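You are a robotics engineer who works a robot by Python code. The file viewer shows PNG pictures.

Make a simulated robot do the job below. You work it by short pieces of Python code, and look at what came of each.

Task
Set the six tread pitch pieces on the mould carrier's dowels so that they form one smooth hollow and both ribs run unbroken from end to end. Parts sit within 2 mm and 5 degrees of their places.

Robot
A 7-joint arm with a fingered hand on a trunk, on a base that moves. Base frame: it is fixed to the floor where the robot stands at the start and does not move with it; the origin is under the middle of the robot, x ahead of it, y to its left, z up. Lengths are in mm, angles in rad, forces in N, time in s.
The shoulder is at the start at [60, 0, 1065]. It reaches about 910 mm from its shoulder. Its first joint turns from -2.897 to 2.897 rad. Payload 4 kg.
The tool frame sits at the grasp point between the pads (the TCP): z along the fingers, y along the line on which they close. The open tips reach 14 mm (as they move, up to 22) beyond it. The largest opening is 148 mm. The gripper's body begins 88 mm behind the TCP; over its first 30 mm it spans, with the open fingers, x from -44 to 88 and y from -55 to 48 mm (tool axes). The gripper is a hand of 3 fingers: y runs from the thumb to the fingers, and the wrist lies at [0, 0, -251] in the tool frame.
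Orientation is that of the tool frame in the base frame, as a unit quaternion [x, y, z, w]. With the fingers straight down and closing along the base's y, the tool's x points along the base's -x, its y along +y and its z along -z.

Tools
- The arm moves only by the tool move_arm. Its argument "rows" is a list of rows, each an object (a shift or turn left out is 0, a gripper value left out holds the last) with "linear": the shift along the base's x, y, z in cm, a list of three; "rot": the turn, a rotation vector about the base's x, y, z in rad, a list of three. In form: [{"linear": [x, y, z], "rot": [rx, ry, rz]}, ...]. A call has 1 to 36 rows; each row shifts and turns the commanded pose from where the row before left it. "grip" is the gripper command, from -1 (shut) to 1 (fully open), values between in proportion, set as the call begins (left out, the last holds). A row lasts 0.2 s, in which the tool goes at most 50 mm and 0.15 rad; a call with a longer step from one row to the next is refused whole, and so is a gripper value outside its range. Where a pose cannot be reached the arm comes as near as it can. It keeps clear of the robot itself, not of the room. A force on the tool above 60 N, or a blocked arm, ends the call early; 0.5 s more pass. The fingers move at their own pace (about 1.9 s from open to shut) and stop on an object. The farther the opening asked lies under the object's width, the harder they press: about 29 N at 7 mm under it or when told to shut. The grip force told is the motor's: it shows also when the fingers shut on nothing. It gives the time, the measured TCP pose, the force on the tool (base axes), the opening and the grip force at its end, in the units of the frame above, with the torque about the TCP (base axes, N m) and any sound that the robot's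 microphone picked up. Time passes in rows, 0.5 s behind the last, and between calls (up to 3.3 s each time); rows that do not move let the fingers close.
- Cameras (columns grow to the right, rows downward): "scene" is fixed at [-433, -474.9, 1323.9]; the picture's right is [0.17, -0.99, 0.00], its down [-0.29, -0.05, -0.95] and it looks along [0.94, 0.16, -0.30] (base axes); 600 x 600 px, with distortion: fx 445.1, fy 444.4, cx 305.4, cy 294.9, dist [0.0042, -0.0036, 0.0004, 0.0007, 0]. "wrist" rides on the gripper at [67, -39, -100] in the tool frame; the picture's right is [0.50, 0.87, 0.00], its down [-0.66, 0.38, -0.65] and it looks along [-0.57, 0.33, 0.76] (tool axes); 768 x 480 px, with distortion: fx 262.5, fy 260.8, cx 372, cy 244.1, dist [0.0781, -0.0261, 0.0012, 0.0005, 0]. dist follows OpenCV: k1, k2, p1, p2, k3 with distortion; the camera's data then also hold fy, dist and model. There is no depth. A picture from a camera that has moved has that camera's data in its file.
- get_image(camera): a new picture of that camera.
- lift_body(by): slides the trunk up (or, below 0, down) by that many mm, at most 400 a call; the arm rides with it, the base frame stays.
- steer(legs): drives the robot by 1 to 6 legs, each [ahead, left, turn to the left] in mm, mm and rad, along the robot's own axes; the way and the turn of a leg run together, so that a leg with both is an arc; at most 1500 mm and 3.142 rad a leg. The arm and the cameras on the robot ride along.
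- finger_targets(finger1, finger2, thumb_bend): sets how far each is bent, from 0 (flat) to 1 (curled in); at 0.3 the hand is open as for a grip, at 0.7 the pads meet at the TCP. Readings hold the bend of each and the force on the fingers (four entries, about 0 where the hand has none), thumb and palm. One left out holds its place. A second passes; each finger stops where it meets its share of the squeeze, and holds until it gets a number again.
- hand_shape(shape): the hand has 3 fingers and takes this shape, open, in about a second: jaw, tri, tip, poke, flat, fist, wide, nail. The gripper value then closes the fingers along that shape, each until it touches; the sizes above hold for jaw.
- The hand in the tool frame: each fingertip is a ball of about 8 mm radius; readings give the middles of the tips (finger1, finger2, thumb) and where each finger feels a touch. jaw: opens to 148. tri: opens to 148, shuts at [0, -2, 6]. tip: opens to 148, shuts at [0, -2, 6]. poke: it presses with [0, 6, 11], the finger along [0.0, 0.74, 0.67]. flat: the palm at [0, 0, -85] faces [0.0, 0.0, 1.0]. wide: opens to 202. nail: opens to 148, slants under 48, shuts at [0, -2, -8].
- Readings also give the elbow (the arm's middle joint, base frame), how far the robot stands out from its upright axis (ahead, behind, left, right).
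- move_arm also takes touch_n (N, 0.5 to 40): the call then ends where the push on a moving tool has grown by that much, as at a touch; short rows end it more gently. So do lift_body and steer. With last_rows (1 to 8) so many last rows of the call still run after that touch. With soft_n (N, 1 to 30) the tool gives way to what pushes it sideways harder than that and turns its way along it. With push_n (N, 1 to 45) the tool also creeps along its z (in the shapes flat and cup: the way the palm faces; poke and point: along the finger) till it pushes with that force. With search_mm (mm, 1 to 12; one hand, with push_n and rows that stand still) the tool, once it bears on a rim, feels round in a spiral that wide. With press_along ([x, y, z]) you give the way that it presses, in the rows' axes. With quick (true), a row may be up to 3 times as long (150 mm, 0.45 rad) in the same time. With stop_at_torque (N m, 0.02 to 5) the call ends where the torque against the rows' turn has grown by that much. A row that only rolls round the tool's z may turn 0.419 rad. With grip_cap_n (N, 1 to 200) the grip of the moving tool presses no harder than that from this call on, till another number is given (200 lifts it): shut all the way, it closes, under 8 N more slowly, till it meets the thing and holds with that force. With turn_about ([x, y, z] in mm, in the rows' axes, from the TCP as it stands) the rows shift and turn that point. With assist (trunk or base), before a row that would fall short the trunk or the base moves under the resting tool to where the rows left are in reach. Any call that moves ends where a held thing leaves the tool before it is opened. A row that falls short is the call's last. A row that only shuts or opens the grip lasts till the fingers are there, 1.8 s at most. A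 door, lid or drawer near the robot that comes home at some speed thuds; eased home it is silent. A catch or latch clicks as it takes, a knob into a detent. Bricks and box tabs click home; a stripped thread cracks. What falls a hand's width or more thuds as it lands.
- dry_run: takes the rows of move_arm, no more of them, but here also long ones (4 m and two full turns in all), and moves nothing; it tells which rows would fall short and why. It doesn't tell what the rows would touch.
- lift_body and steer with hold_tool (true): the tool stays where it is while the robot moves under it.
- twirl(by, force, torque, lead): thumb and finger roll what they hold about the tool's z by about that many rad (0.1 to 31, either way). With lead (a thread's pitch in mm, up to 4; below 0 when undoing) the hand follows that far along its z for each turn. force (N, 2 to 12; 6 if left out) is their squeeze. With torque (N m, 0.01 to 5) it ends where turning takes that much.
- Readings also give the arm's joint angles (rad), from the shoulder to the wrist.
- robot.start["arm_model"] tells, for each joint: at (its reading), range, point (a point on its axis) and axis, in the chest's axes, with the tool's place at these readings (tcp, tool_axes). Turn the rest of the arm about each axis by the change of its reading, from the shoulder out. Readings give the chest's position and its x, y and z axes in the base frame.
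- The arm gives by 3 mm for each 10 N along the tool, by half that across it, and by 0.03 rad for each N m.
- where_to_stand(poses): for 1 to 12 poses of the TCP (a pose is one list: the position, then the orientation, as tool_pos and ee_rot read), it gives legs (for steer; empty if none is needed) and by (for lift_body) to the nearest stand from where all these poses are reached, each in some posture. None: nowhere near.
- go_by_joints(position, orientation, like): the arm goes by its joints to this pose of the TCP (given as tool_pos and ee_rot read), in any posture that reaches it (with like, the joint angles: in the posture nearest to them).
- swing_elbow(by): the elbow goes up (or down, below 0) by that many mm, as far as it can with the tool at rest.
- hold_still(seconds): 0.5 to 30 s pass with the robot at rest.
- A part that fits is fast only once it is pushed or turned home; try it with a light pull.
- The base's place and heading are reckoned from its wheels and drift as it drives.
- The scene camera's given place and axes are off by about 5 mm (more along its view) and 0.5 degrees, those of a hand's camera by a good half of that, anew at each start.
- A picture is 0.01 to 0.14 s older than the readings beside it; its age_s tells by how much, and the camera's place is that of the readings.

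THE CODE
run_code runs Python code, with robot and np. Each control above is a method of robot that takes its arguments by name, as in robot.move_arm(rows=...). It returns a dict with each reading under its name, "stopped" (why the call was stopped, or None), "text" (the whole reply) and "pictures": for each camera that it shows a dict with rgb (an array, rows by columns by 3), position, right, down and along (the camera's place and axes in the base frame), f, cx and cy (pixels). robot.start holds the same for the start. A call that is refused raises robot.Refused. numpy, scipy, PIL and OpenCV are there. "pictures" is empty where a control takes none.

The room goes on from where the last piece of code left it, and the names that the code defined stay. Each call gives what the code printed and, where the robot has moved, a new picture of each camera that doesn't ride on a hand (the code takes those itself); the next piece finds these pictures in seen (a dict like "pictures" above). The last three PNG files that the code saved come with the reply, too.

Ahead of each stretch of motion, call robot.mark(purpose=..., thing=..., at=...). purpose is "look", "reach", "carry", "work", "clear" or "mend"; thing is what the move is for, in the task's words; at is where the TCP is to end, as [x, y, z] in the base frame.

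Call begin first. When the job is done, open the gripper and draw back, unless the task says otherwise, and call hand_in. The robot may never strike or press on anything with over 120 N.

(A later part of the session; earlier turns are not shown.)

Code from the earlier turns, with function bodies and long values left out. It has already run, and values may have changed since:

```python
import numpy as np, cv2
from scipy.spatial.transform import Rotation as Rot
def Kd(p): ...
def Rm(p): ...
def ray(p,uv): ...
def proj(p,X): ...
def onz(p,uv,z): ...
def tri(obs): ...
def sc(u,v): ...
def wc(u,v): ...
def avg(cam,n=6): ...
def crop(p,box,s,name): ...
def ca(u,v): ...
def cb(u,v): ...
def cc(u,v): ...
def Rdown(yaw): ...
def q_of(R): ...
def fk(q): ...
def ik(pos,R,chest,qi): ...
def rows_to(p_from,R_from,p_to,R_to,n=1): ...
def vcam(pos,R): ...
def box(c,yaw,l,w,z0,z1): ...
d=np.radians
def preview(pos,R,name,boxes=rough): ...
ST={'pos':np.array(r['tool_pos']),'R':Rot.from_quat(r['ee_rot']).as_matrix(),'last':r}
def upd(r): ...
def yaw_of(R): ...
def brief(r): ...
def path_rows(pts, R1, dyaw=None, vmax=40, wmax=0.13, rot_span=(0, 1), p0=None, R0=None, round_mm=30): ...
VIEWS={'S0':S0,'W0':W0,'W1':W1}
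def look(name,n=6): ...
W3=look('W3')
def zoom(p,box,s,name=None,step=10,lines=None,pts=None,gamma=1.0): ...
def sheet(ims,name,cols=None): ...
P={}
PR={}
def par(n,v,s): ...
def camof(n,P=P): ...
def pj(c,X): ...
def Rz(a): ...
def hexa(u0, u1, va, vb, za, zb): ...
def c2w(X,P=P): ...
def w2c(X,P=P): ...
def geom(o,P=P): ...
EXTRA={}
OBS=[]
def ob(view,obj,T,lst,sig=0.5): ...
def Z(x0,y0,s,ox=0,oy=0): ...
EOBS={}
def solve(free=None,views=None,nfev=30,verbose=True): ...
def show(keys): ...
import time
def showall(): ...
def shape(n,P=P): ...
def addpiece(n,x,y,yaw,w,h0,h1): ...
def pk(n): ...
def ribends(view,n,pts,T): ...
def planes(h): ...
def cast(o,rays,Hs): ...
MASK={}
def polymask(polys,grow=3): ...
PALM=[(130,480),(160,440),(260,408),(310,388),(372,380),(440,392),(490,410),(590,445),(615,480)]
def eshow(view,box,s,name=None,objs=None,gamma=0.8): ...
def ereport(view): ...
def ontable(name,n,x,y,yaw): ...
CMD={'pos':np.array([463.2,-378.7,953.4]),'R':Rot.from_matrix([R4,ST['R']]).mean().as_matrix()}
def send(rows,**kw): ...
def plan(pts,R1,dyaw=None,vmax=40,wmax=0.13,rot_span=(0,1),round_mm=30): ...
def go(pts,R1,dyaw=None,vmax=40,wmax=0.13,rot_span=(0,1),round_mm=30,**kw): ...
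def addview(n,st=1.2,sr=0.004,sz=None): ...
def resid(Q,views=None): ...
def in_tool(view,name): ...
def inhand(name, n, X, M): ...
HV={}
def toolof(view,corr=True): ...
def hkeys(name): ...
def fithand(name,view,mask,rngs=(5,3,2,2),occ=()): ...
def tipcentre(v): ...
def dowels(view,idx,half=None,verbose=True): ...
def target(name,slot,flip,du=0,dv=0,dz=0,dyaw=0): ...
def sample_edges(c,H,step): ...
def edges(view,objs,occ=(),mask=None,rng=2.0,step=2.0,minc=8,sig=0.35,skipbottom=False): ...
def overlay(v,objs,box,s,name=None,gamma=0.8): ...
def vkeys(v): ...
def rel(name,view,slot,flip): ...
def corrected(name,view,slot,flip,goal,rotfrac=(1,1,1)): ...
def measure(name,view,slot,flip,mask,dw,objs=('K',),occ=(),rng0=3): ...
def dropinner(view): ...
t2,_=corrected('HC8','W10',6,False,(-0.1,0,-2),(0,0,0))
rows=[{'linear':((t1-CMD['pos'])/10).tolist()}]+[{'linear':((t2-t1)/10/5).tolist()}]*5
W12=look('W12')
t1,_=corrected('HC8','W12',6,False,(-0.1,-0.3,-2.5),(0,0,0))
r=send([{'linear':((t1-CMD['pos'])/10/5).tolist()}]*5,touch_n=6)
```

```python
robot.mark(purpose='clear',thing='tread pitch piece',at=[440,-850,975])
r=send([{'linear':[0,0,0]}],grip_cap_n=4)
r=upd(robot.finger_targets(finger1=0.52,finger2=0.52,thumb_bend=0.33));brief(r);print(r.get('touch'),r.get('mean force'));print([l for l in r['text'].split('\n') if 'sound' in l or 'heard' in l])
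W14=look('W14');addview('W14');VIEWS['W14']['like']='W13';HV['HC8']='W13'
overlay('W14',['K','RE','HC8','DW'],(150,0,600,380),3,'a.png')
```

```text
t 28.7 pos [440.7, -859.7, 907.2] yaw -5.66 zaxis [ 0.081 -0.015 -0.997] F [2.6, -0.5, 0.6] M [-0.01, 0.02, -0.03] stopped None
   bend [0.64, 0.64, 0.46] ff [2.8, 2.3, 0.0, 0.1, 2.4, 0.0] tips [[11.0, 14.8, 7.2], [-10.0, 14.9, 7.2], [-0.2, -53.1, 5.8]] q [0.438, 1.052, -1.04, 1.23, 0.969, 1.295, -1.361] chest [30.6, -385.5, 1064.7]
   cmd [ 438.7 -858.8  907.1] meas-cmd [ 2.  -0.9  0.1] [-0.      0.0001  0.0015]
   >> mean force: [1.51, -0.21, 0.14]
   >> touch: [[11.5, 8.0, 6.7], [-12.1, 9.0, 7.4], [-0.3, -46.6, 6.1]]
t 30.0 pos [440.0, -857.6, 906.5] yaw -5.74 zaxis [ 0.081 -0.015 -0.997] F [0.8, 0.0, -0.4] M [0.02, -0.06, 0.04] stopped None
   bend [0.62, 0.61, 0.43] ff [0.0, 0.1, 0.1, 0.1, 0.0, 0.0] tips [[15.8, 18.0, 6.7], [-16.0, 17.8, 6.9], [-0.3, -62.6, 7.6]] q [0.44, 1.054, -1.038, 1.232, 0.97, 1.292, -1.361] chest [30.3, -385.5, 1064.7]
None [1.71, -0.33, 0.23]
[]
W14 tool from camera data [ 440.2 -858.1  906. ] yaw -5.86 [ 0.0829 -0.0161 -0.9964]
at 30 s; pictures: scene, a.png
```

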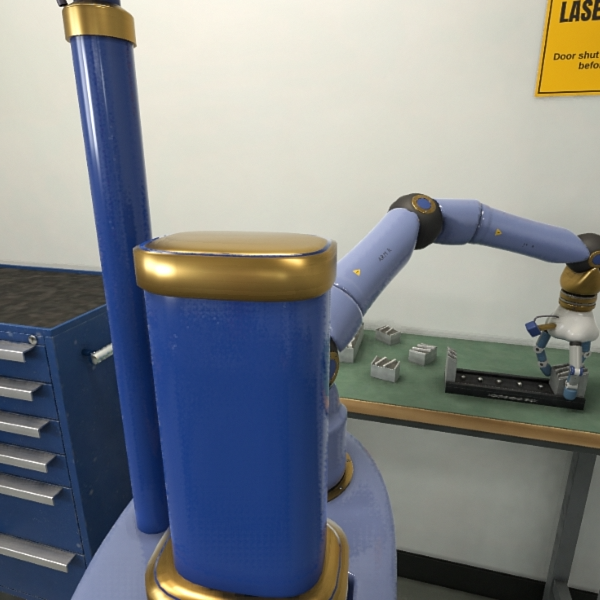

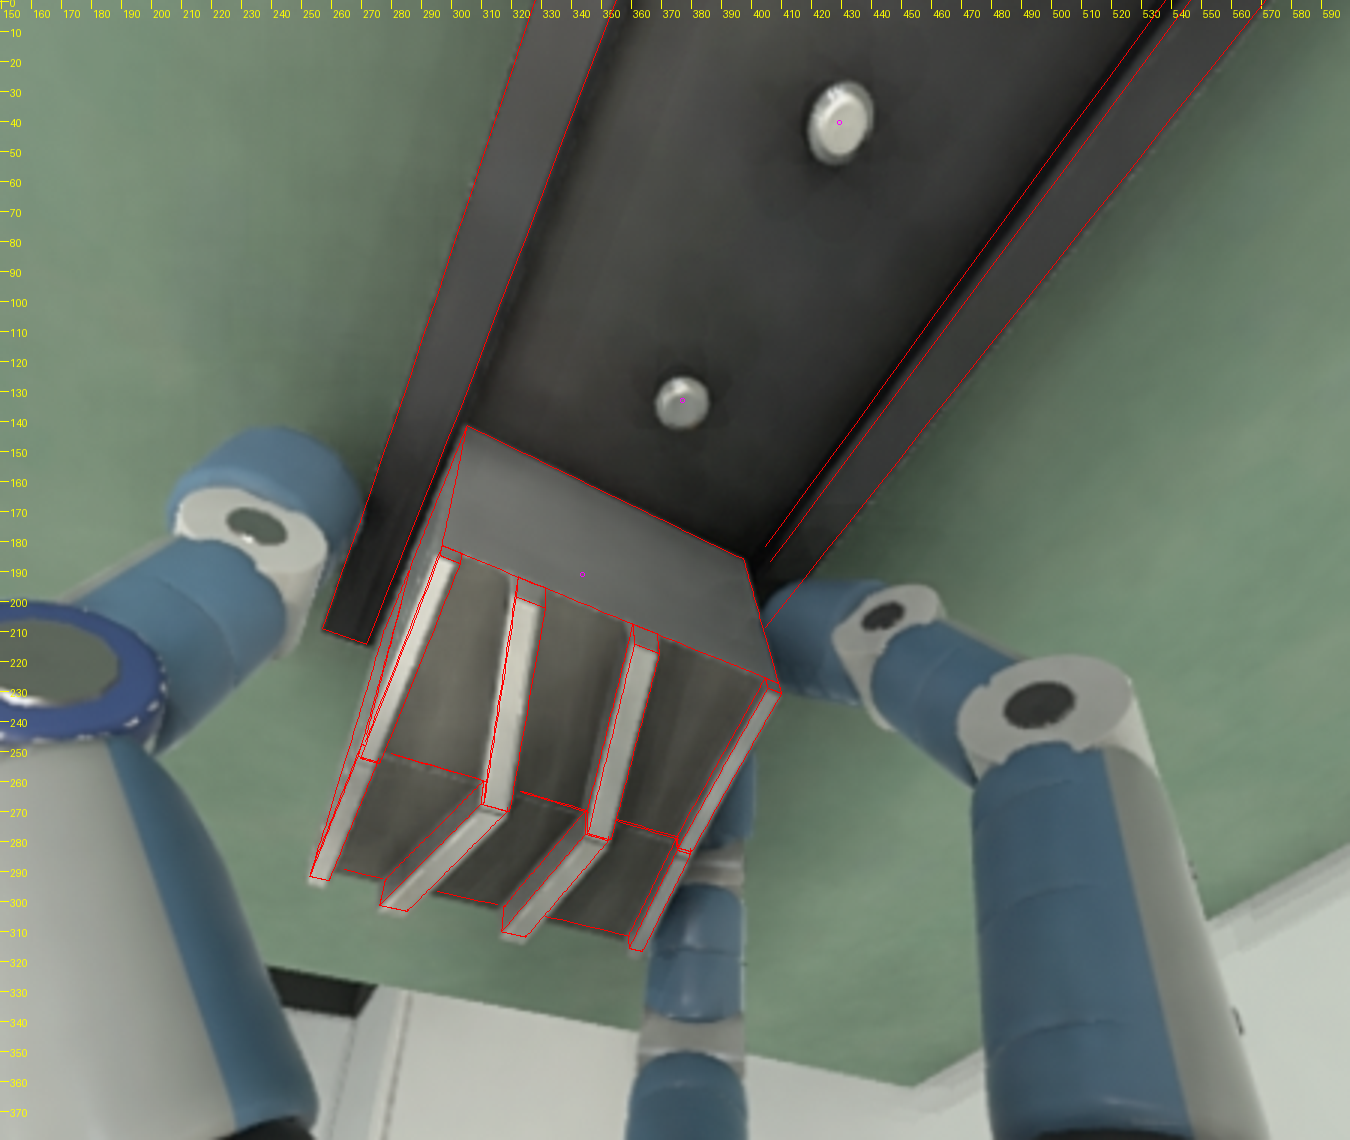

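```python
CMD['pos']=np.array([440.3,-858.3,905.3]);CMD['R']=Rot.from_rotvec([0,-0.008,0]).as_matrix()@ST['R']
p0=CMD['pos'].copy();eyc=np.array([np.cos(d(-6.2)),np.sin(d(-6.2)),0])
rows1=plan([p0+3.5*eyc+[0,0,2],p0+4*eyc+[0,0,45]],CMD['R'],vmax=16,round_mm=2)
yawA=P['Ayaw']-np.pi/2;eyA=np.array([np.cos(yawA),np.sin(yawA),0])
tA=np.array([P['Ax'],P['Ay'],940])+27*eyA
pe=p0+10*np.sum([w['linear'] for w in rows1],0)
rows2=path_rows([[447,-820,990],[505,-130,990],tA],Rdown(yawA),dyaw=yawA-yaw_of(CMD['R']),vmax=46,wmax=.14,rot_span=(.06,.95),p0=pe,R0=CMD['R'],round_mm=50)
print(len(rows1),len(rows2),robot.dry_run(rows=rows1+rows2)['text'])
robot.mark(purpose='clear',thing='tread pitch piece',at=pe.round(0).tolist())
r=send(rows1,grip_cap_n=16)
W15=look('W15');addview('W15')
overlay('W15',['K','RE','DW'],(150,0,600,380),3,'a.png')
```

```text
4 24 every row is in reach
fingertips at the last pose, as now bent (base frame): [[521.0, -62.0, 934.0], [496.0, -42.0, 934.0], [560.0, 10.0, 934.0]]
t 31.3 pos [442.7, -856.8, 951.4] yaw -5.74 zaxis [ 0.083 -0.017 -0.996] F [0.1, -0.8, -0.5] M [0.0, 0.02, -0.01] stopped None
   bend [0.52, 0.52, 0.35] ff [0.1, 0.0, 0.0, 0.1, 0.1, 0.0] tips [[35.3, 20.6, 6.4], [-35.6, 21.0, 5.3], [-0.1, -79.2, 5.5]] q [0.445, 0.998, -1.056, 1.171, 0.918, 1.372, -1.314] chest [30.3, -385.5, 1064.7]
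   cmd [ 444.3 -858.7  950.3] meas-cmd [-1.6  1.9  1.1] [-0.0015  0.0067 -0.0001]
W15 tool from camera data [ 443.  -856.5  951.4] yaw -5.78 [ 0.0836 -0.0185 -0.9963]
at 31 s; pictures: scene, a.png
```

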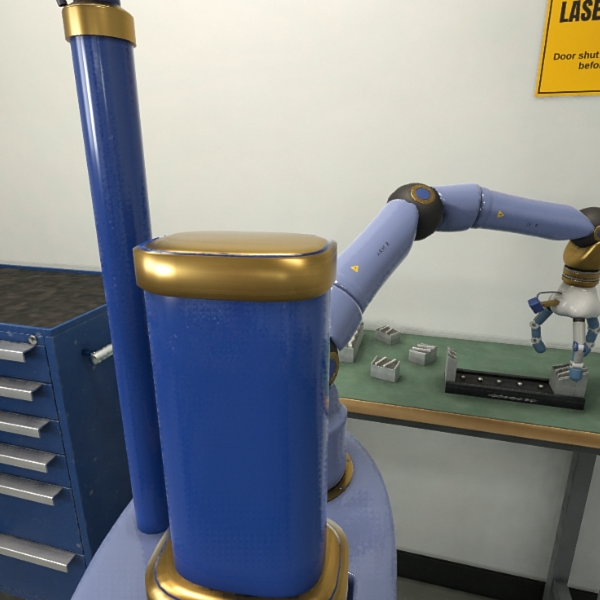

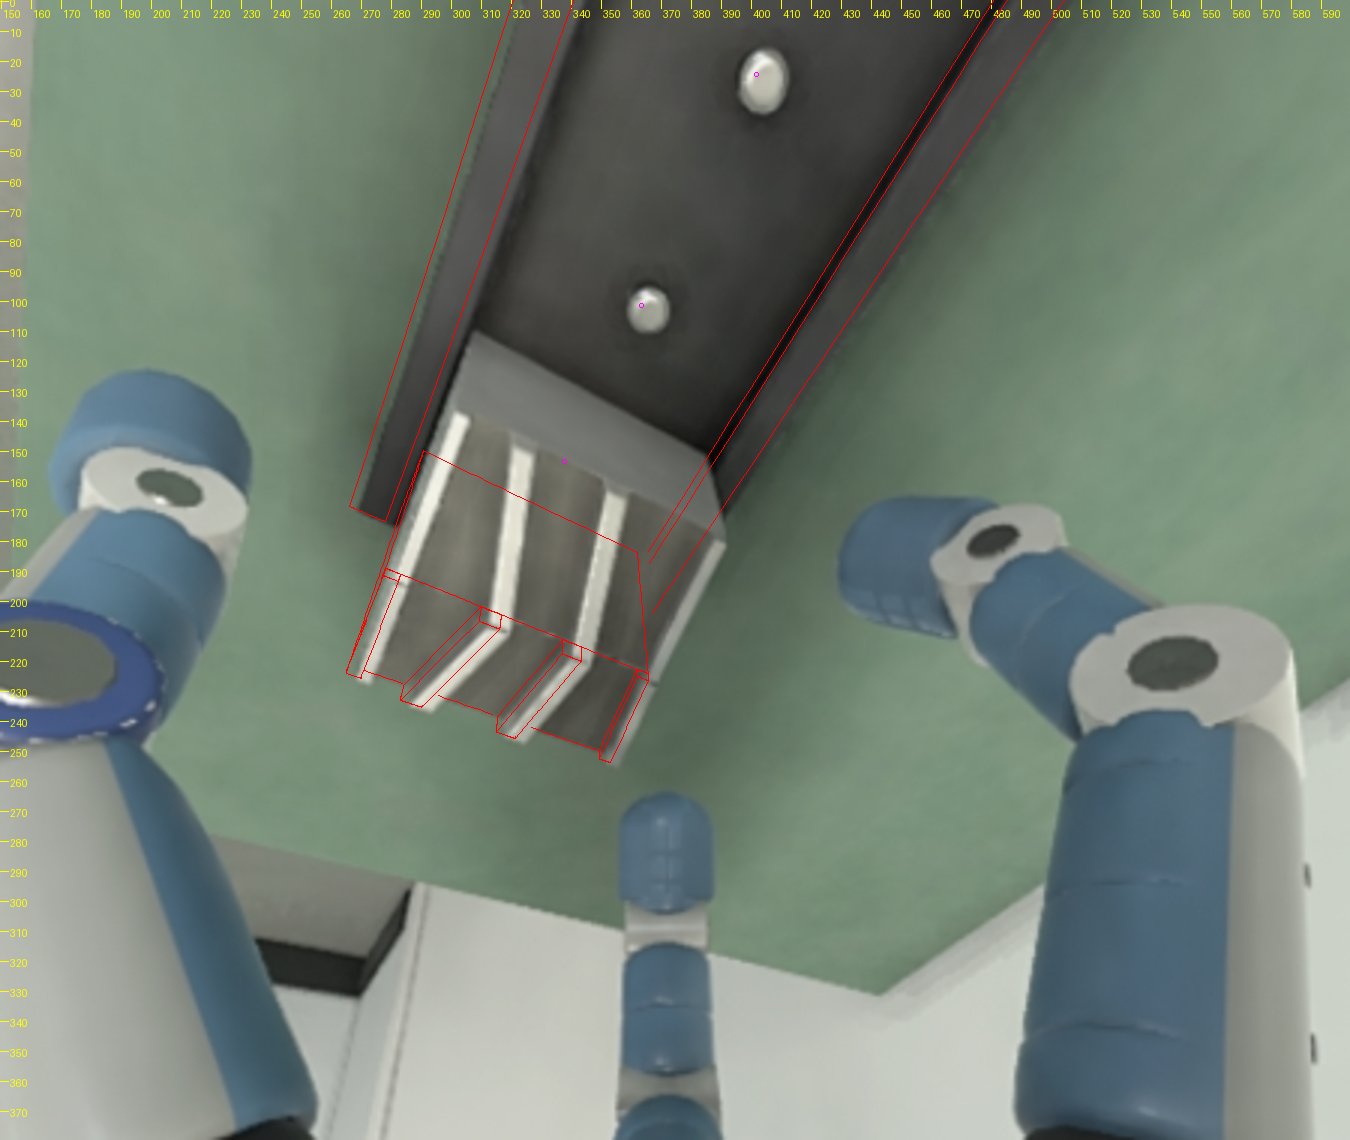

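```python
CMD['pos']+=np.array([-0.6,1.2,0.2])
robot.mark(purpose='reach',thing='tread pitch piece',at=[float(tA[0]),float(tA[1]),883])
rows2=plan([[447,-820,990],[505,-130,990],tA],Rdown(yawA),dyaw=yawA-yaw_of(CMD['R']),vmax=46,wmax=.14,rot_span=(.06,.95),round_mm=50)
r=send(rows2)
r=upd(robot.finger_targets(finger1=0.665,finger2=0.665));brief(r)
W16=look('W16');addview('W16')
overlay('W16',['A','B'],(0,0,768,480),2,'a.png')
```

```text
t 36.6 pos [521.3, -41.1, 940.4] yaw -129.41 zaxis [ 0.002 -0.001 -1.   ] F [0.6, 0.0, 0.0] M [0.03, -0.02, 0.01] stopped None
   bend [0.52, 0.52, 0.34] ff [0.0, 0.0, 0.1, 0.1, 0.1, 0.0] tips [[35.3, 20.6, 6.4], [-35.6, 21.0, 5.3], [-0.3, -81.8, 5.1]] q [-1.346, 1.312, -1.604, 1.326, 1.328, 1.662, 2.257] chest [30.2, -385.2, 1065.1]
   cmd [520.9 -38.9 940. ] meas-cmd [ 0.4 -2.2  0.4] [-0.0007 -0.0019 -0.0005]
t 37.8 pos [521.3, -41.3, 940.6] yaw -129.26 zaxis [ 0.001  0.002 -1.   ] F [0.2, 0.8, -0.2] M [0.0, 0.0, -0.02] stopped None
   bend [0.64, 0.63, 0.34] ff [0.0, 0.0, 0.0, 0.0, 0.0, 0.1] tips [[16.3, 9.4, 7.7], [-17.6, 9.8, 7.0], [-0.3, -81.8, 5.1]] q [-1.347, 1.312, -1.604, 1.33, 1.328, 1.66, 2.255] chest [30.3, -385.2, 1065.1]
W16 tool from camera data [522.1 -40.2 939.8] yaw -129.28 [ 6.0e-04  1.8e-03 -1.0e+00]
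at 38 s; pictures: scene, a.png
```

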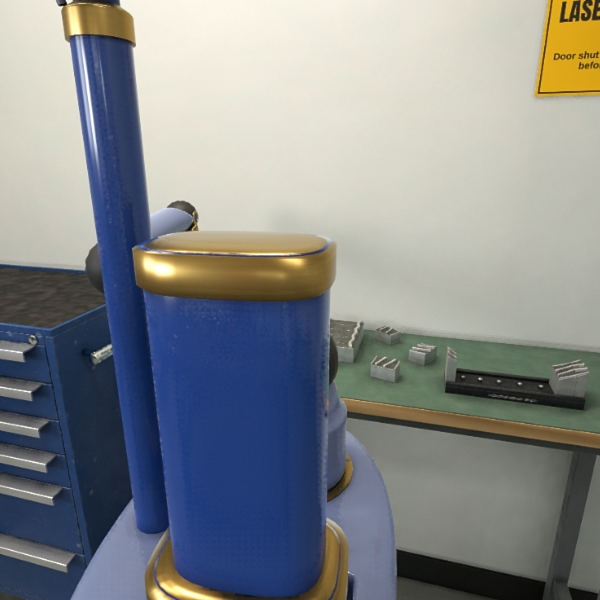

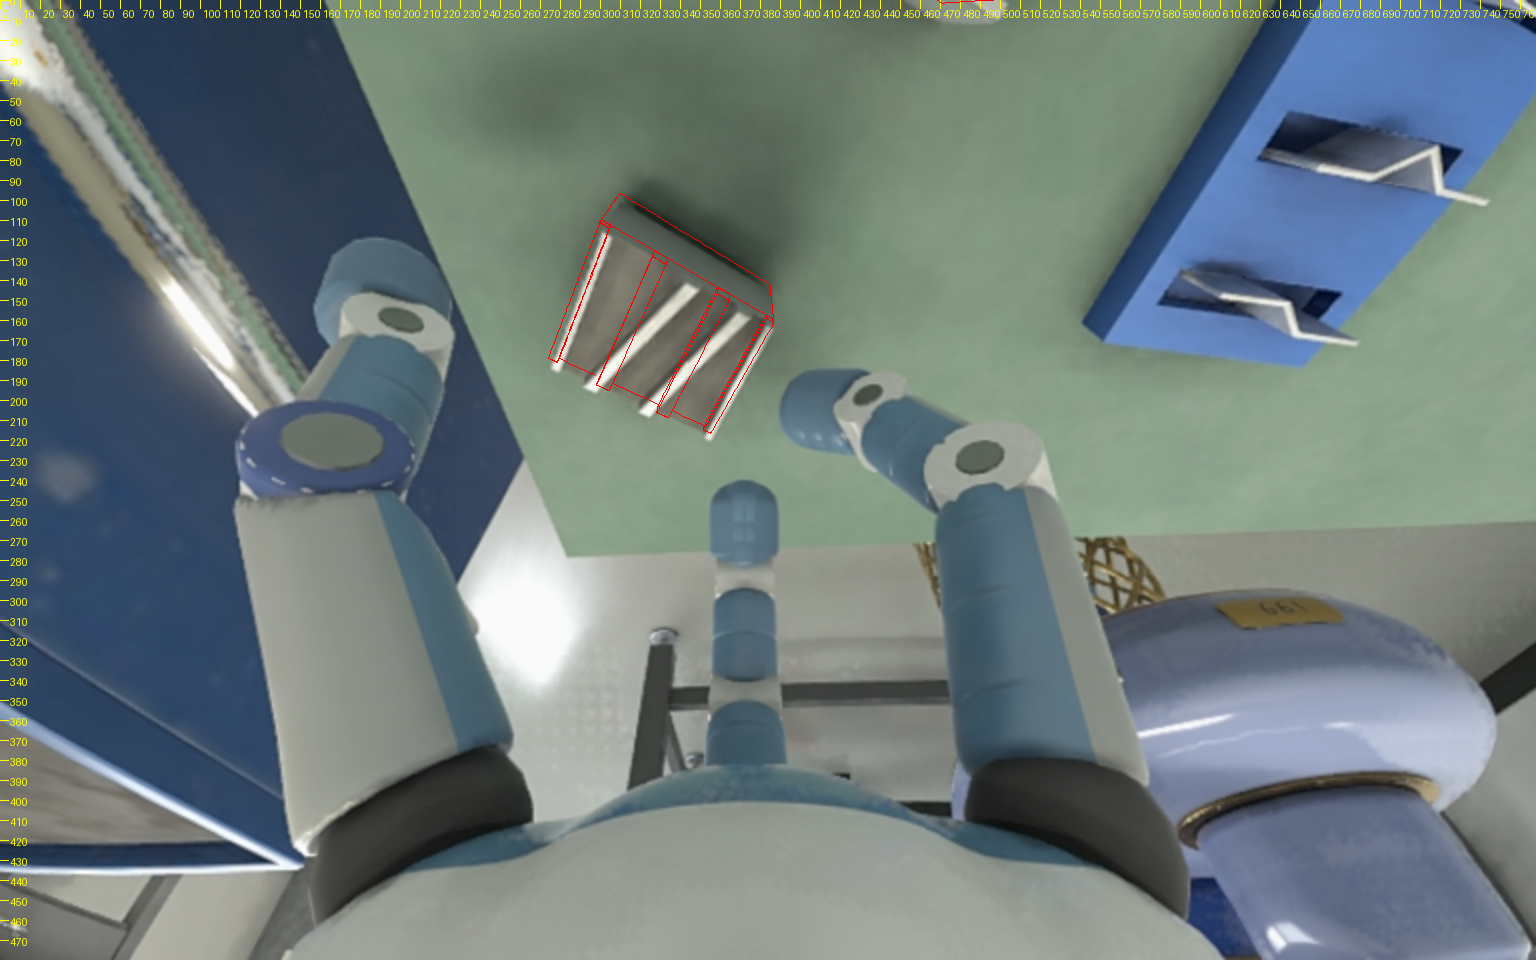

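```python
for k,v in dict(Aa0=-2.9,Ab0=14.85,Aa1=-17.2,Ab1=-0.3).items(): P[k]=v;PR[k]=(v,5)
PR['Aw']=(41.3,1);PR['Bw']=(35.4,1)
MASK['pre3']=polymask([PALM,[(156,155),(165,128),(188,117),(215,128),(228,160),(222,195),(203,248),(230,300),(266,380),(266,412),(155,462),(130,380),(116,255),(117,218),(148,198),(165,172)],
  [(385,205),(395,186),(420,184),(448,185),(455,198),(475,211),(510,213),(528,260),(575,390),(594,440),(590,460),(475,410),(460,300),(458,255),(420,230),(392,224)],[(349,385),(353,246),(371,232),(390,246),(396,385)]])
T=Z(0,0,2)
ob('W16','A',T,[(4,7,603,229),(4,5,552,368),(1,6,776,326),(1,4,711,440),(0,3,624,205),(0,2,771,288)],1.0)
solve(free=pk('A')+vkeys('W16'),views=['W16','S0','W0'])
OBS[:]=[o for o in OBS if o[0]!='W16']
for rg in(2.5,2,2):
    edges('W16',['A'],mask=MASK['pre3'],rng=rg);solve(free=pk('A')+vkeys('W16'),views=['W16','S0','W0'])
ereport('W16');show(pk('A'));show(vkeys('W16'))
X,M=in_tool('W16','A');print(X.round(1),M.round(4),toolof('W16')[0])
overlay('W16',['A'],(250,80,420,240),7,'a.png');print(ST['last']['elbow'])
```

```text
rms 0.78 n 146
rms 0.54 n 410
rms 0.54 n 409
rms 0.54 n 408
   W16 A n 274 median |r| 0.13 share>1px 0.01
Ax=536.76(0.91)  Ay=-18.50(0.67)  Ayaw=-39.16(0.27)  Aw=41.96(0.32)  Ah0=37.41(0.62)  Ah1=28.67(0.44)  Aa0=-3.01(0.13)  Aa1=-16.86(0.14)  Ab0=15.26(0.15)  Ab1=0.18(0.12)
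W16_t0=1.95(0.91)  W16_t1=-1.17(0.76)  W16_t2=1.61(0.60)  W16_r0=-0.02(0.20)  W16_r1=0.03(0.19)  W16_r2=0.01(0.22)
[ -4.5 -25.7  86. ] [[ 1.0e+00 -1.9e-03 -9.0e-04]
 [-1.9e-03 -1.0e+00 -1.2e-03]
 [-9.0e-04  1.2e-03 -1.0e+00]] [523.99754977 -41.4114816  941.41975661]
[199.2, -76.7, 1153.4]
at 38 s; pictures: a.png
```

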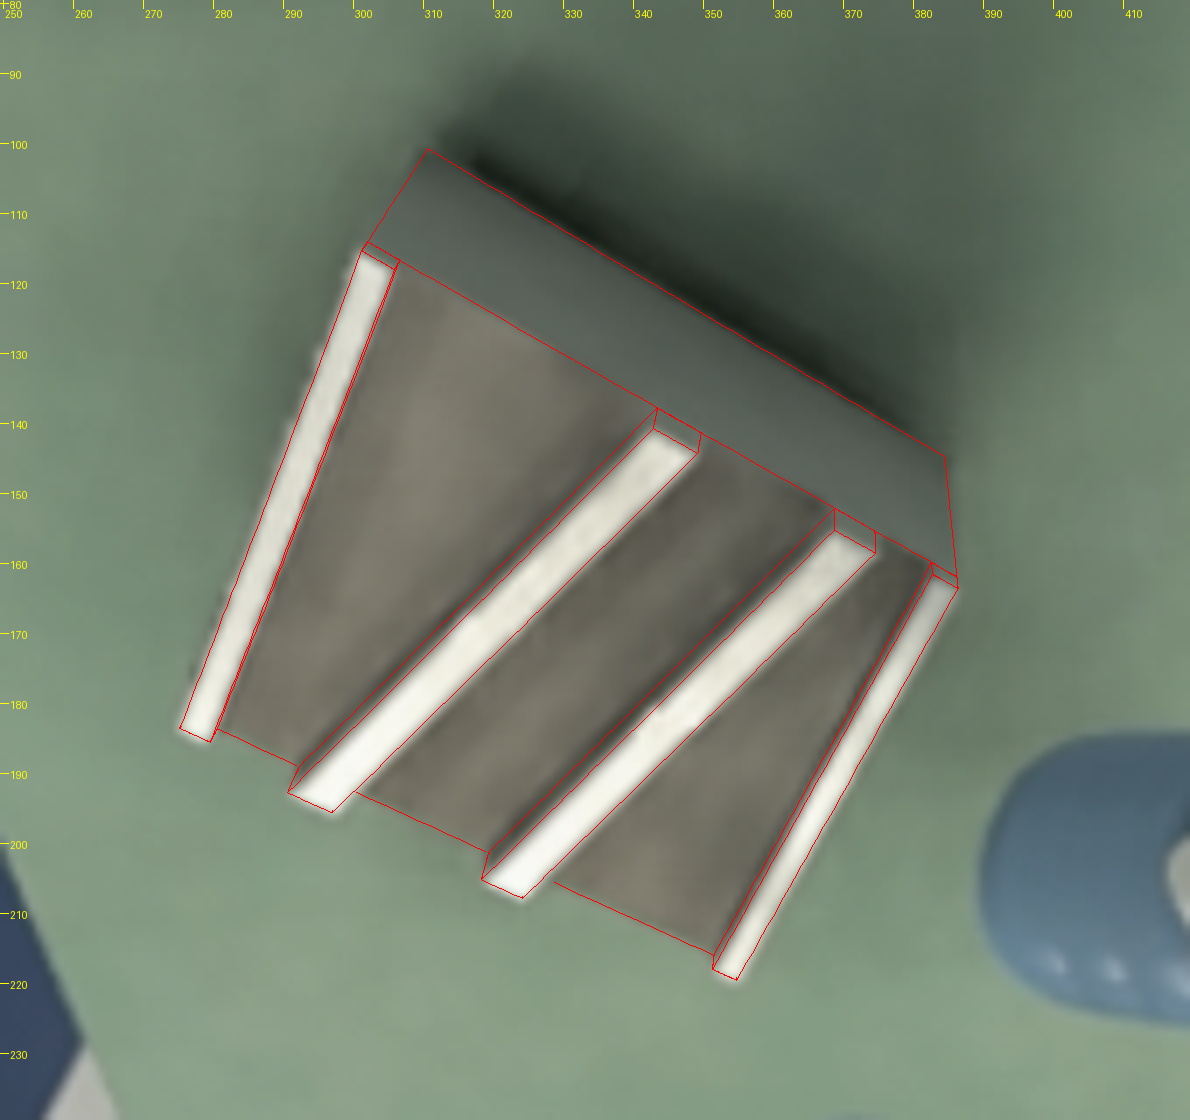

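```python
def grasp_rows(view,name,zfoot,yend=-29.5,ymid=-34,sgn=None):
    t,R=toolof(view);ctr=np.array([P[name+'x'],P[name+'y'],P['zt']])
    y0=yaw_of(R);yw=P[name+'yaw']+np.pi/2;yw=y0+(yw-y0+np.pi/2)%np.pi-np.pi/2;ey=np.array([np.cos(yw),np.sin(yw),0])
    off=CMD['pos']-t;Rg=Rdown(yw)@R.T@CMD['R'];top=max(P[name[0]+'h0'],P[name[0]+'h1'])
    pts=[ctr-ymid*ey+[0,0,top+22]+off,ctr-ymid*ey+[0,0,zfoot+7]+off,ctr-yend*ey+[0,0,zfoot]+off]
    return plan(pts,Rg,vmax=10,rot_span=(0,.3),round_mm=4)
r=send(grasp_rows('W16','A',27),touch_n=4)
W17=look('W17');addview('W17')
for rg in(4,2,2):
    edges('W17',['A'],mask=MASK['pre3'],rng=rg);solve(free=vkeys('W17'),views=['W17'],verbose=False)
ereport('W17');X,M=in_tool('W17','A');print(X.round(1),M.round(4))
overlay('W17',['A'],(150,80,500,320),4,'a.png')
```

```text
t 40.7 pos [513.6, -41.3, 880.8] yaw -129.26 zaxis [ 0.001  0.002 -1.   ] F [1.0, -1.2, 0.4] M [-0.02, -0.01, 0.01] stopped None
   bend [0.66, 0.66, 0.34] ff [0.0, 0.0, 0.0, 0.1, 0.1, 0.0] tips [[14.5, 8.8, 5.9], [-14.0, 7.5, 6.7], [-0.3, -81.8, 5.1]] q [-1.382, 1.393, -1.543, 1.414, 1.393, 1.569, 2.224] chest [31.3, -383.8, 1066.4]
   cmd [515.1 -38.9 881. ] meas-cmd [-1.5 -2.4 -0.2] [ 0.0034 -0.0008  0.0001]
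W17 tool from camera data [515.5 -39.4 878.9] yaw -129.37 [-4.0e-04  2.1e-03 -1.0e+00]
   W17 A n 431 median |r| 0.24 share>1px 0.08
[  1.  -29.8  26.4] [[ 1.     -0.0054 -0.0025]
 [-0.0054 -1.     -0.0025]
 [-0.0025  0.0025 -1.    ]]
at 41 s; pictures: scene, a.png
```

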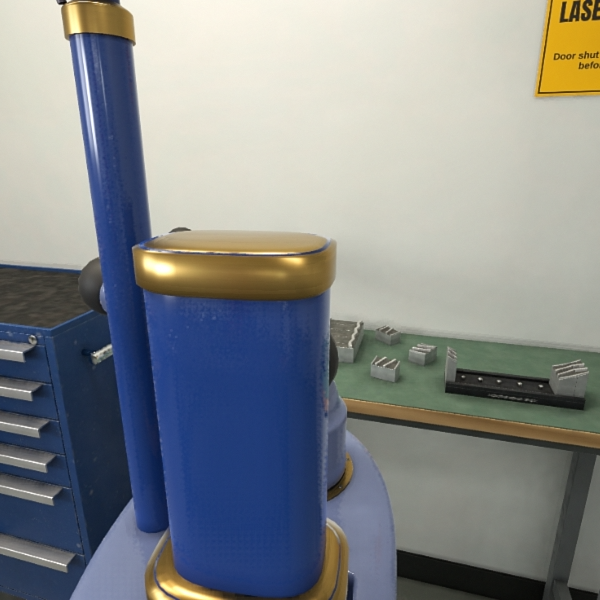

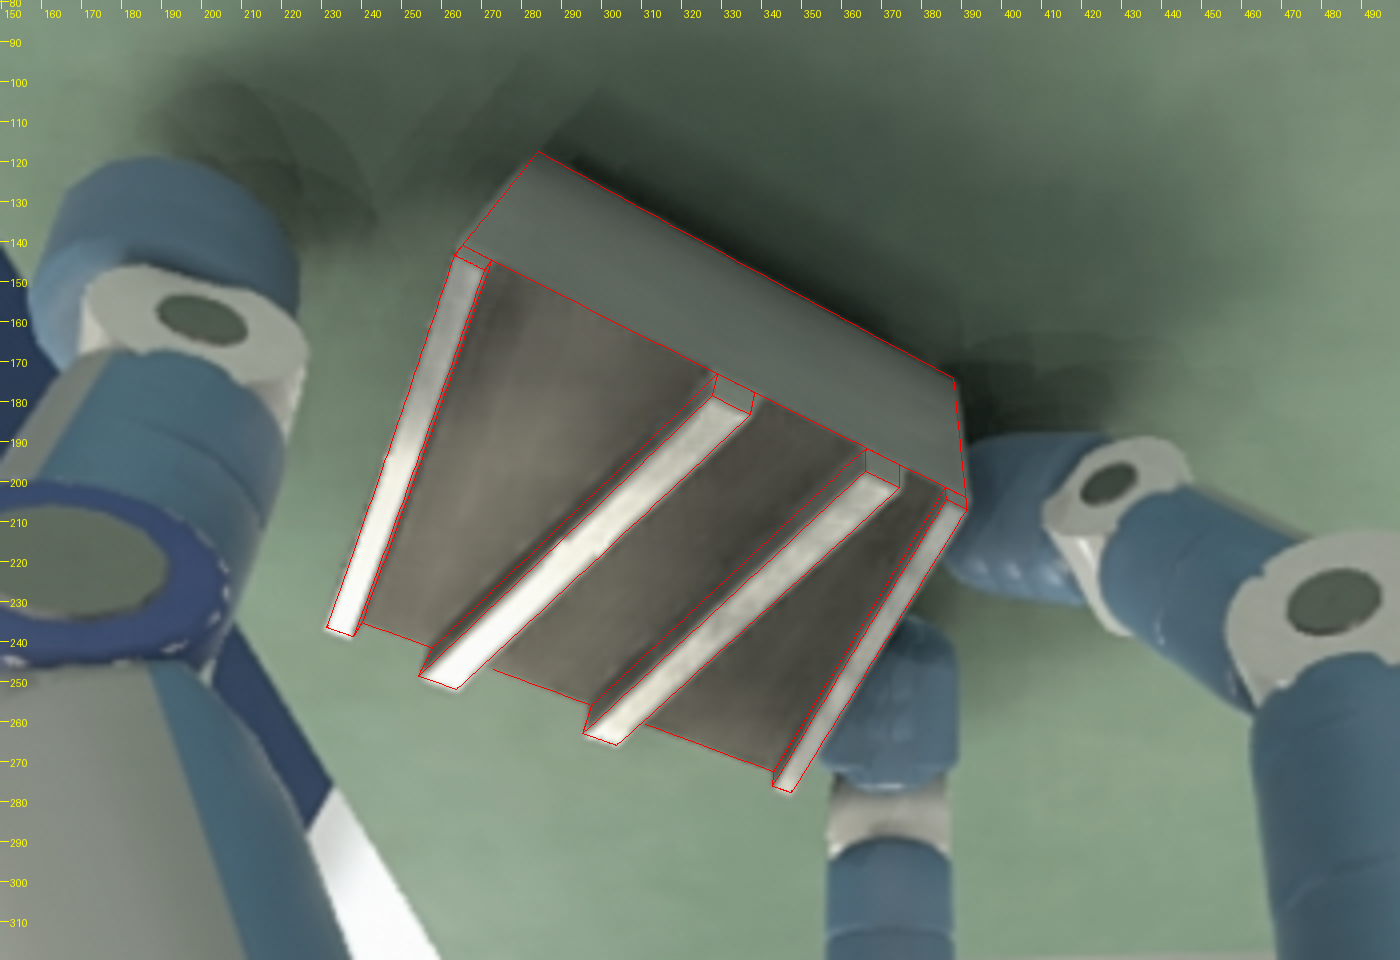

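```python
solve(free=[k for k in P if not k.startswith('H')],nfev=6);show(pk('A'));show(['he0','he1','he2','her0','her1','her2','zt','L'])
r=upd(robot.finger_targets(thumb_bend=0.47));brief(r);print(r.get('touch'),r.get('mean force'),r['grasp_force'])
W18=look('W18');addview('W18');zoom(W18,(150,80,500,320),4,'a.png')
```

```text
rms 0.69 n 6292
Ax=535.63(0.92)  Ay=-16.98(0.83)  Ayaw=-39.19(0.21)  Aw=42.75(0.25)  Ah0=36.36(0.35)  Ah1=28.19(0.26)  Aa0=-3.00(0.08)  Aa1=-16.67(0.08)  Ab0=15.31(0.08)  Ab1=0.36(0.07)
he0=6.06(0.54)  he1=-3.52(0.39)  he2=-2.30(2.67)  her0=-0.36(0.08)  her1=0.25(0.09)  her2=0.25(0.08)  zt=855.41(2.70)  L=54.99(0.08)
t 42.0 pos [513.7, -41.3, 880.8] yaw -129.26 zaxis [ 0.001  0.002 -1.   ] F [-0.4, 0.5, -0.3] M [0.0, 0.03, -0.01] stopped None
   bend [0.65, 0.65, 0.45] ff [2.1, 2.2, 0.1, 0.0, 5.4, 0.1] tips [[13.8, 8.9, 5.5], [-14.2, 9.4, 5.3], [-0.5, -59.1, 6.7]] q [-1.382, 1.393, -1.545, 1.414, 1.393, 1.571, 2.224] chest [31.4, -383.7, 1066.4]
[[14.4, 2.3, 6.5], [-14.3, 2.5, 6.1], [0.0, -53.9, 6.8]] [0.42, 0.25, 0.22] 4.8
W18 tool from camera data [515.6 -39.4 878.9] yaw -129.37 [-9.0e-04  1.1e-03 -1.0e+00]
at 42 s; pictures: scene, a.png
```

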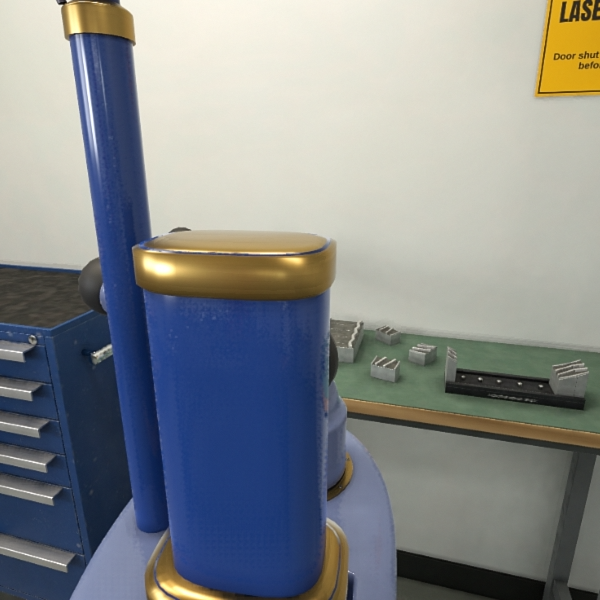

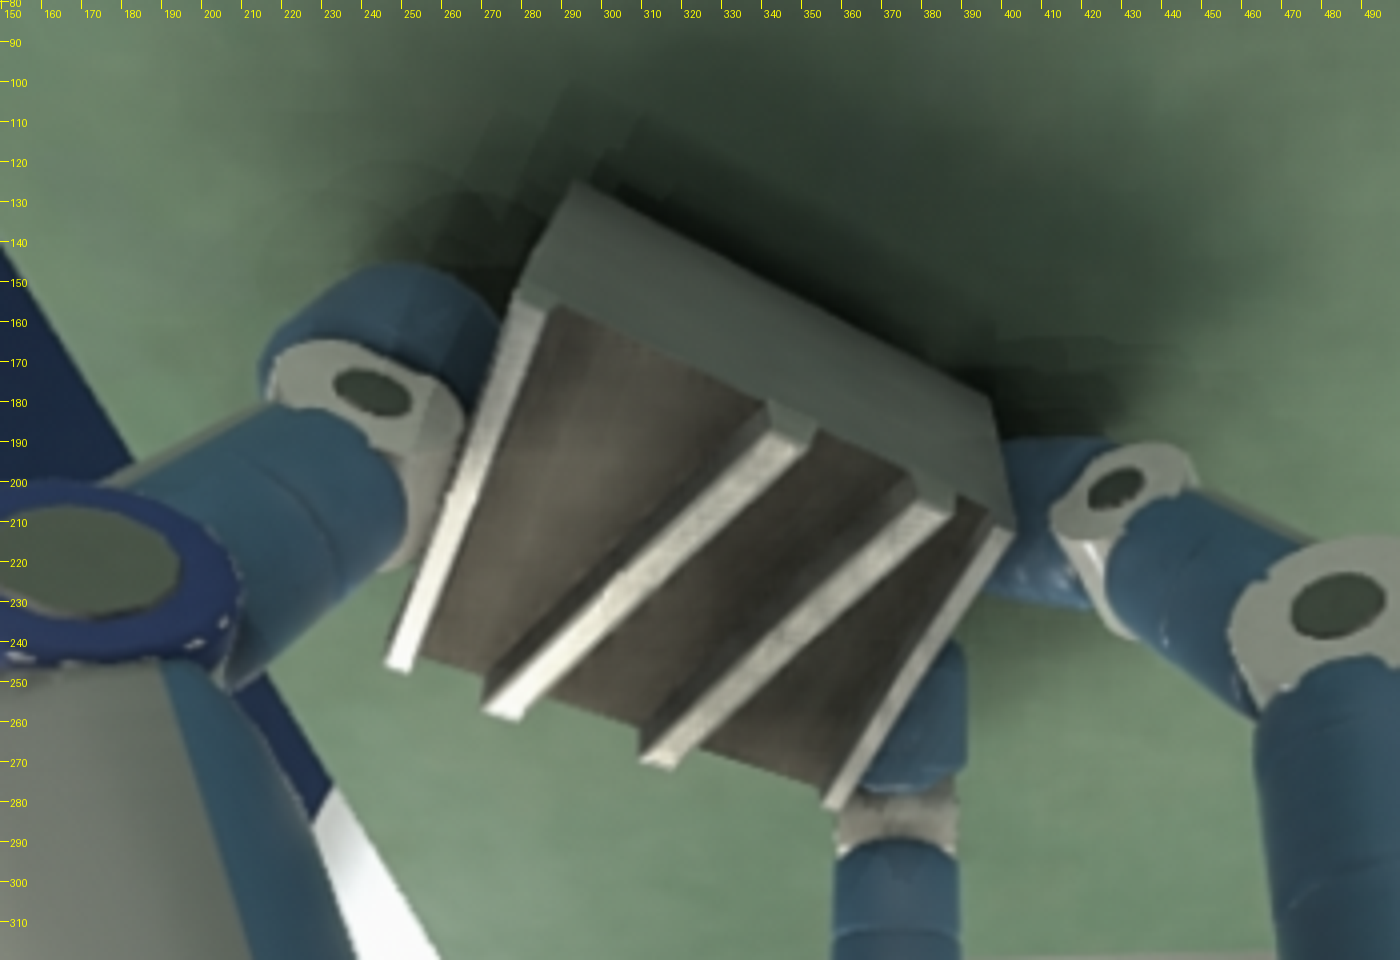

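```python
par('bow',1.0,0.5)
def epts(H,e,o,Q):
    X=H[e['part'],e['a']]*(1-e['t'][:,None])+H[e['part'],e['b']]*e['t'][:,None]
    if o!='K':
        w=np.linalg.norm(H[0,2]-H[0,0]);up=H[0,4]-H[0,0];up/=np.linalg.norm(up)
        m=(e['b']-e['a']==2)&((e['part']>0)|(e['a']>=4))
        X=X-(m*Q['bow']*w*w/(8*255)*(1-np.abs(2*e['t']-1)))[:,None]*up
    return X
def _resid(Q,views=None):
    G={};C={};out=[]
    def g(o):
        if o not in G: G[o]=geom(o,Q)
        return G[o]
    def c(v):
        if v not in C: C[v]=camof(v,Q)
        return C[v]
    byv={}
    for o in OBS:
        if views is None or o[0] in views: byv.setdefault(o[0],[]).append(o)
    for v,l in byv.items():
        X=np.array([g(o[1])[o[2],o[3]] for o in l]);out.append(((pj(c(v),X)-np.array([o[4] for o in l]))/np.array([o[5] for o in l])[:,None]).ravel())
    for (v,o),e in EOBS.items():
        if views is None or v in views: out.append(((pj(c(v),epts(g(o),e,o,Q))-e['uv'])*e['n']).sum(1)/e['sig'])
    return np.concatenate(out)
def ereport(view):
    c=camof(view)
    for (v,o),e in EOBS.items():
        if v==view:
            r_=((pj(c,epts(geom(o),e,o,P))-e['uv'])*e['n']).sum(1);print('  ',v,o,'n',len(r_),'median |r| %.2f'%np.median(np.abs(r_)),'share>1px %.2f'%np.mean(np.abs(r_)>1))
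def onslot(name,n,slot,flip):
    for k,s in(('u',1),('v',1),('z',1)): par(name+k,0,s)
    par(name+'yaw',0,.02)
    EXTRA[name]=lambda Q:c2w(shape(n,Q)@Rz(Q[name+'yaw']+(np.pi if flip else 0)).T+[Q['du%d'%slot]+Q[name+'u'],Q[name+'v'],Q[name+'z']],Q)
onslot('SC','C',6,False);PR['SCz']=(0,0.05)
MASK['rel']=polymask([PALM,[(165,158),(175,132),(198,121),(222,130),(235,155),(228,195),(198,248),(230,300),(266,380),(266,412),(155,462),(130,380),(105,255),(108,212),(140,198),(165,175)],
  [(427,188),(437,168),(460,163),(500,167),(506,185),(535,200),(570,203),(585,230),(592,390),(594,440),(590,460),(478,410),(490,300),(505,245),(470,215),(440,208)],[(351,385),(355,275),(371,262),(388,275),(393,385)]])
dowels('W15',[3,4],half=16,verbose=False);solve(free=vkeys('W15'),views=['W15'],verbose=False)
for rg in(3,2):
    edges('W15',['K','RE','SC'],mask=MASK['rel'],rng=rg);dropinner('W15');solve(free=vkeys('W15')+['SCu','SCv','SCyaw'],views=['W15'],verbose=False)
for v,objs,m in(('W2',['K','LE','RE','D'],'open'),('W3',['K','LE','RE','D','E','F'],'open'),('W4',['C2','D','E','F'],'pre'),('W5',['C2'],'pre2'),('W6',['C2'],'pre2'),('W16',['A'],'pre3'),('W17',['A'],'pre3')):
    edges(v,objs,mask=MASK[m])
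for v in('W11','W12','W13'):
    for k in[k for k in EOBS if k[0]==v]: del EOBS[k]
    OBS[:]=[o for o in OBS if o[0]!=v]
def active():
    vs={o[0] for o in OBS}|{k[0] for k in EOBS}
    return [k for k in P if not k.startswith('H') and not(k[0]=='W' and k.split('_')[0] not in vs)]
t=time.time();solve(free=active(),nfev=8);print(time.time()-t);showall();show(['bow','SCu','SCv','SCyaw'])
for v in('W2','W6','W15','W17'): ereport(v)
```

```text
rms 0.74 n 5344
6.4349365234375
zt=854.86(2.72)  L=54.98(0.09)  ts=2.83(0.03)  hs=2.58(0.06)  sp=22.00(4.00)  rw=4.03(0.02)  rh=4.78(0.05)
cx=433.02(0.67)  cy=-762.92(0.59)  cyaw=-96.05(0.09)  hl=125.91(0.17)  hf=16.64(0.19)  hr=4.34(0.15)  vi=29.62(0.05)  vo=37.80(0.06)  hd=4.93(0.19)  we=17.96(0.07)
du1=-89.96(0.19)  du2=-57.10(0.18)  du3=-20.99(0.16)  du4=18.03(0.12)  du5=56.82(0.14)  du6=92.79(0.19)
LEh0=56.76(0.17)  LEh1=48.20(0.17)  LEa0=-3.91(0.09)  LEa1=-13.88(0.08)  LEb0=15.99(0.12)  LEb1=6.00(0.12)
REh0=48.32(0.19)  REh1=56.37(0.18)  REa0=-7.15(0.08)  REa1=-14.89(0.07)  REb0=9.80(0.09)  REb1=4.12(0.08)
Ax=535.94(0.93)  Ay=-16.98(0.83)  Ayaw=-39.25(0.21)  Aw=42.55(0.24)  Ah0=36.41(0.33)  Ah1=28.15(0.26)  Aa0=-3.23(0.09)  Aa1=-16.76(0.08)  Ab0=15.10(0.08)  Ab1=0.27(0.07)
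Bx=628.57(1.99)  By=-102.47(1.38)  Byaw=-122.94(1.45)  Bw=35.65(0.93)  Bh0=46.71(1.27)  Bh1=34.42(1.21)  Ba0=-14.00(4.00)  Ba1=-5.00(4.00)  Bb0=6.00(4.00)  Bb1=17.00(4.00)
Cx=425.21(0.80)  Cy=-383.71(0.73)  Cyaw=-82.59(0.60)  Cw=29.64(0.09)  Ch0=37.42(0.19)  Ch1=48.06(0.20)  Ca0=-14.93(0.06)  Ca1=-7.10(0.05)  Cb0=3.06(0.06)  Cb1=9.95(0.05)
Dx=457.64(0.60)  Dy=-512.75(0.53)  Dyaw=-21.42(0.12)  Dw=29.44(0.08)  Dh0=29.75(0.17)  Dh1=36.03(0.16)  Da0=-2.20(0.12)  Da1=-17.00(0.12)  Db0=16.84(0.12)  Db1=5.01(0.12)
Ex=558.09(0.66)  Ey=-601.51(0.55)  Eyaw=-124.94(0.25)  Ew=41.39(0.19)  Eh0=26.60(0.32)  Eh1=29.75(0.31)  Ea0=-13.30(0.28)  Ea1=-2.39(0.27)  Eb0=9.69(0.32)  Eb1=16.80(0.31)
Fx=664.02(0.79)  Fy=-521.68(0.60)  Fyaw=-45.02(0.34)  Fw=36.08(0.50)  Fh0=25.82(0.23)  Fh1=27.36(0.38)  Fa0=-10.27(0.31)  Fa1=-0.03(0.39)  Fb0=12.84(0.30)  Fb1=17.15(0.37)
he0=6.38(0.57)  he1=-3.31(0.41)  he2=-1.91(2.68)  her0=-0.35(0.08)  her1=0.12(0.09)  her2=0.22(0.09)
bow=1.02(0.13)  SCu=-0.39(0.24)  SCv=-0.13(0.06)  SCyaw=0.25(0.14)
   W2 K n 361 median |r| 0.42 share>1px 0.15
   W2 LE n 225 median |r| 0.18 share>1px 0.02
   W2 RE n 247 median |r| 0.13 share>1px 0.02
   W2 D n 161 median |r| 0.18 share>1px 0.06
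   W6 C2 n 365 median |r| 0.13 share>1px 0.06
   W15 K n 155 median |r| 0.43 share>1px 0.10
   W15 RE n 127 median |r| 0.20 share>1px 0.20
   W15 SC n 223 median |r| 0.15 share>1px 0.04
   W17 A n 430 median |r| 0.20 share>1px 0.07
at 42 s; pictures: none, as the robot has not moved
```

```python
robot.mark(purpose='carry',thing='tread pitch piece',at=[452,-822,900])
r=send([{'linear':[0,0,z]} for z in (0.2,0.6,1.0,0.8)])
W19=look('W19');addview('W19');zoom(W19,(150,80,500,320),4,'a.png')
```

```text
t 43.3 pos [513.7, -38.1, 907.8] yaw -129.26 zaxis [ 0.001  0.002 -1.   ] F [1.0, 0.2, -2.0] M [-0.06, 0.03, -0.03] stopped None
   bend [0.65, 0.65, 0.45] ff [7.6, 7.6, 0.0, 0.1, 15.1, 0.1] tips [[12.6, 10.3, 5.1], [-13.4, 11.2, 5.2], [0.5, -55.9, 5.4]] q [-1.379, 1.353, -1.578, 1.386, 1.358, 1.614, 2.239] chest [31.8, -383.5, 1062.6]
   cmd [515.1 -38.9 907. ] meas-cmd [-1.4  0.8  0.8] [ 0.0034 -0.0008  0.0001]
   >> touch: [[12.4, 5.4, 5.4], [-13.4, 5.0, 5.5], [0.0, -51.5, 6.7]]
W19 tool from camera data [514.9 -38.4 906.4] yaw -129.36 [-2.e-04  0.e+00 -1.e+00]
at 43 s; pictures: scene, a.png
```

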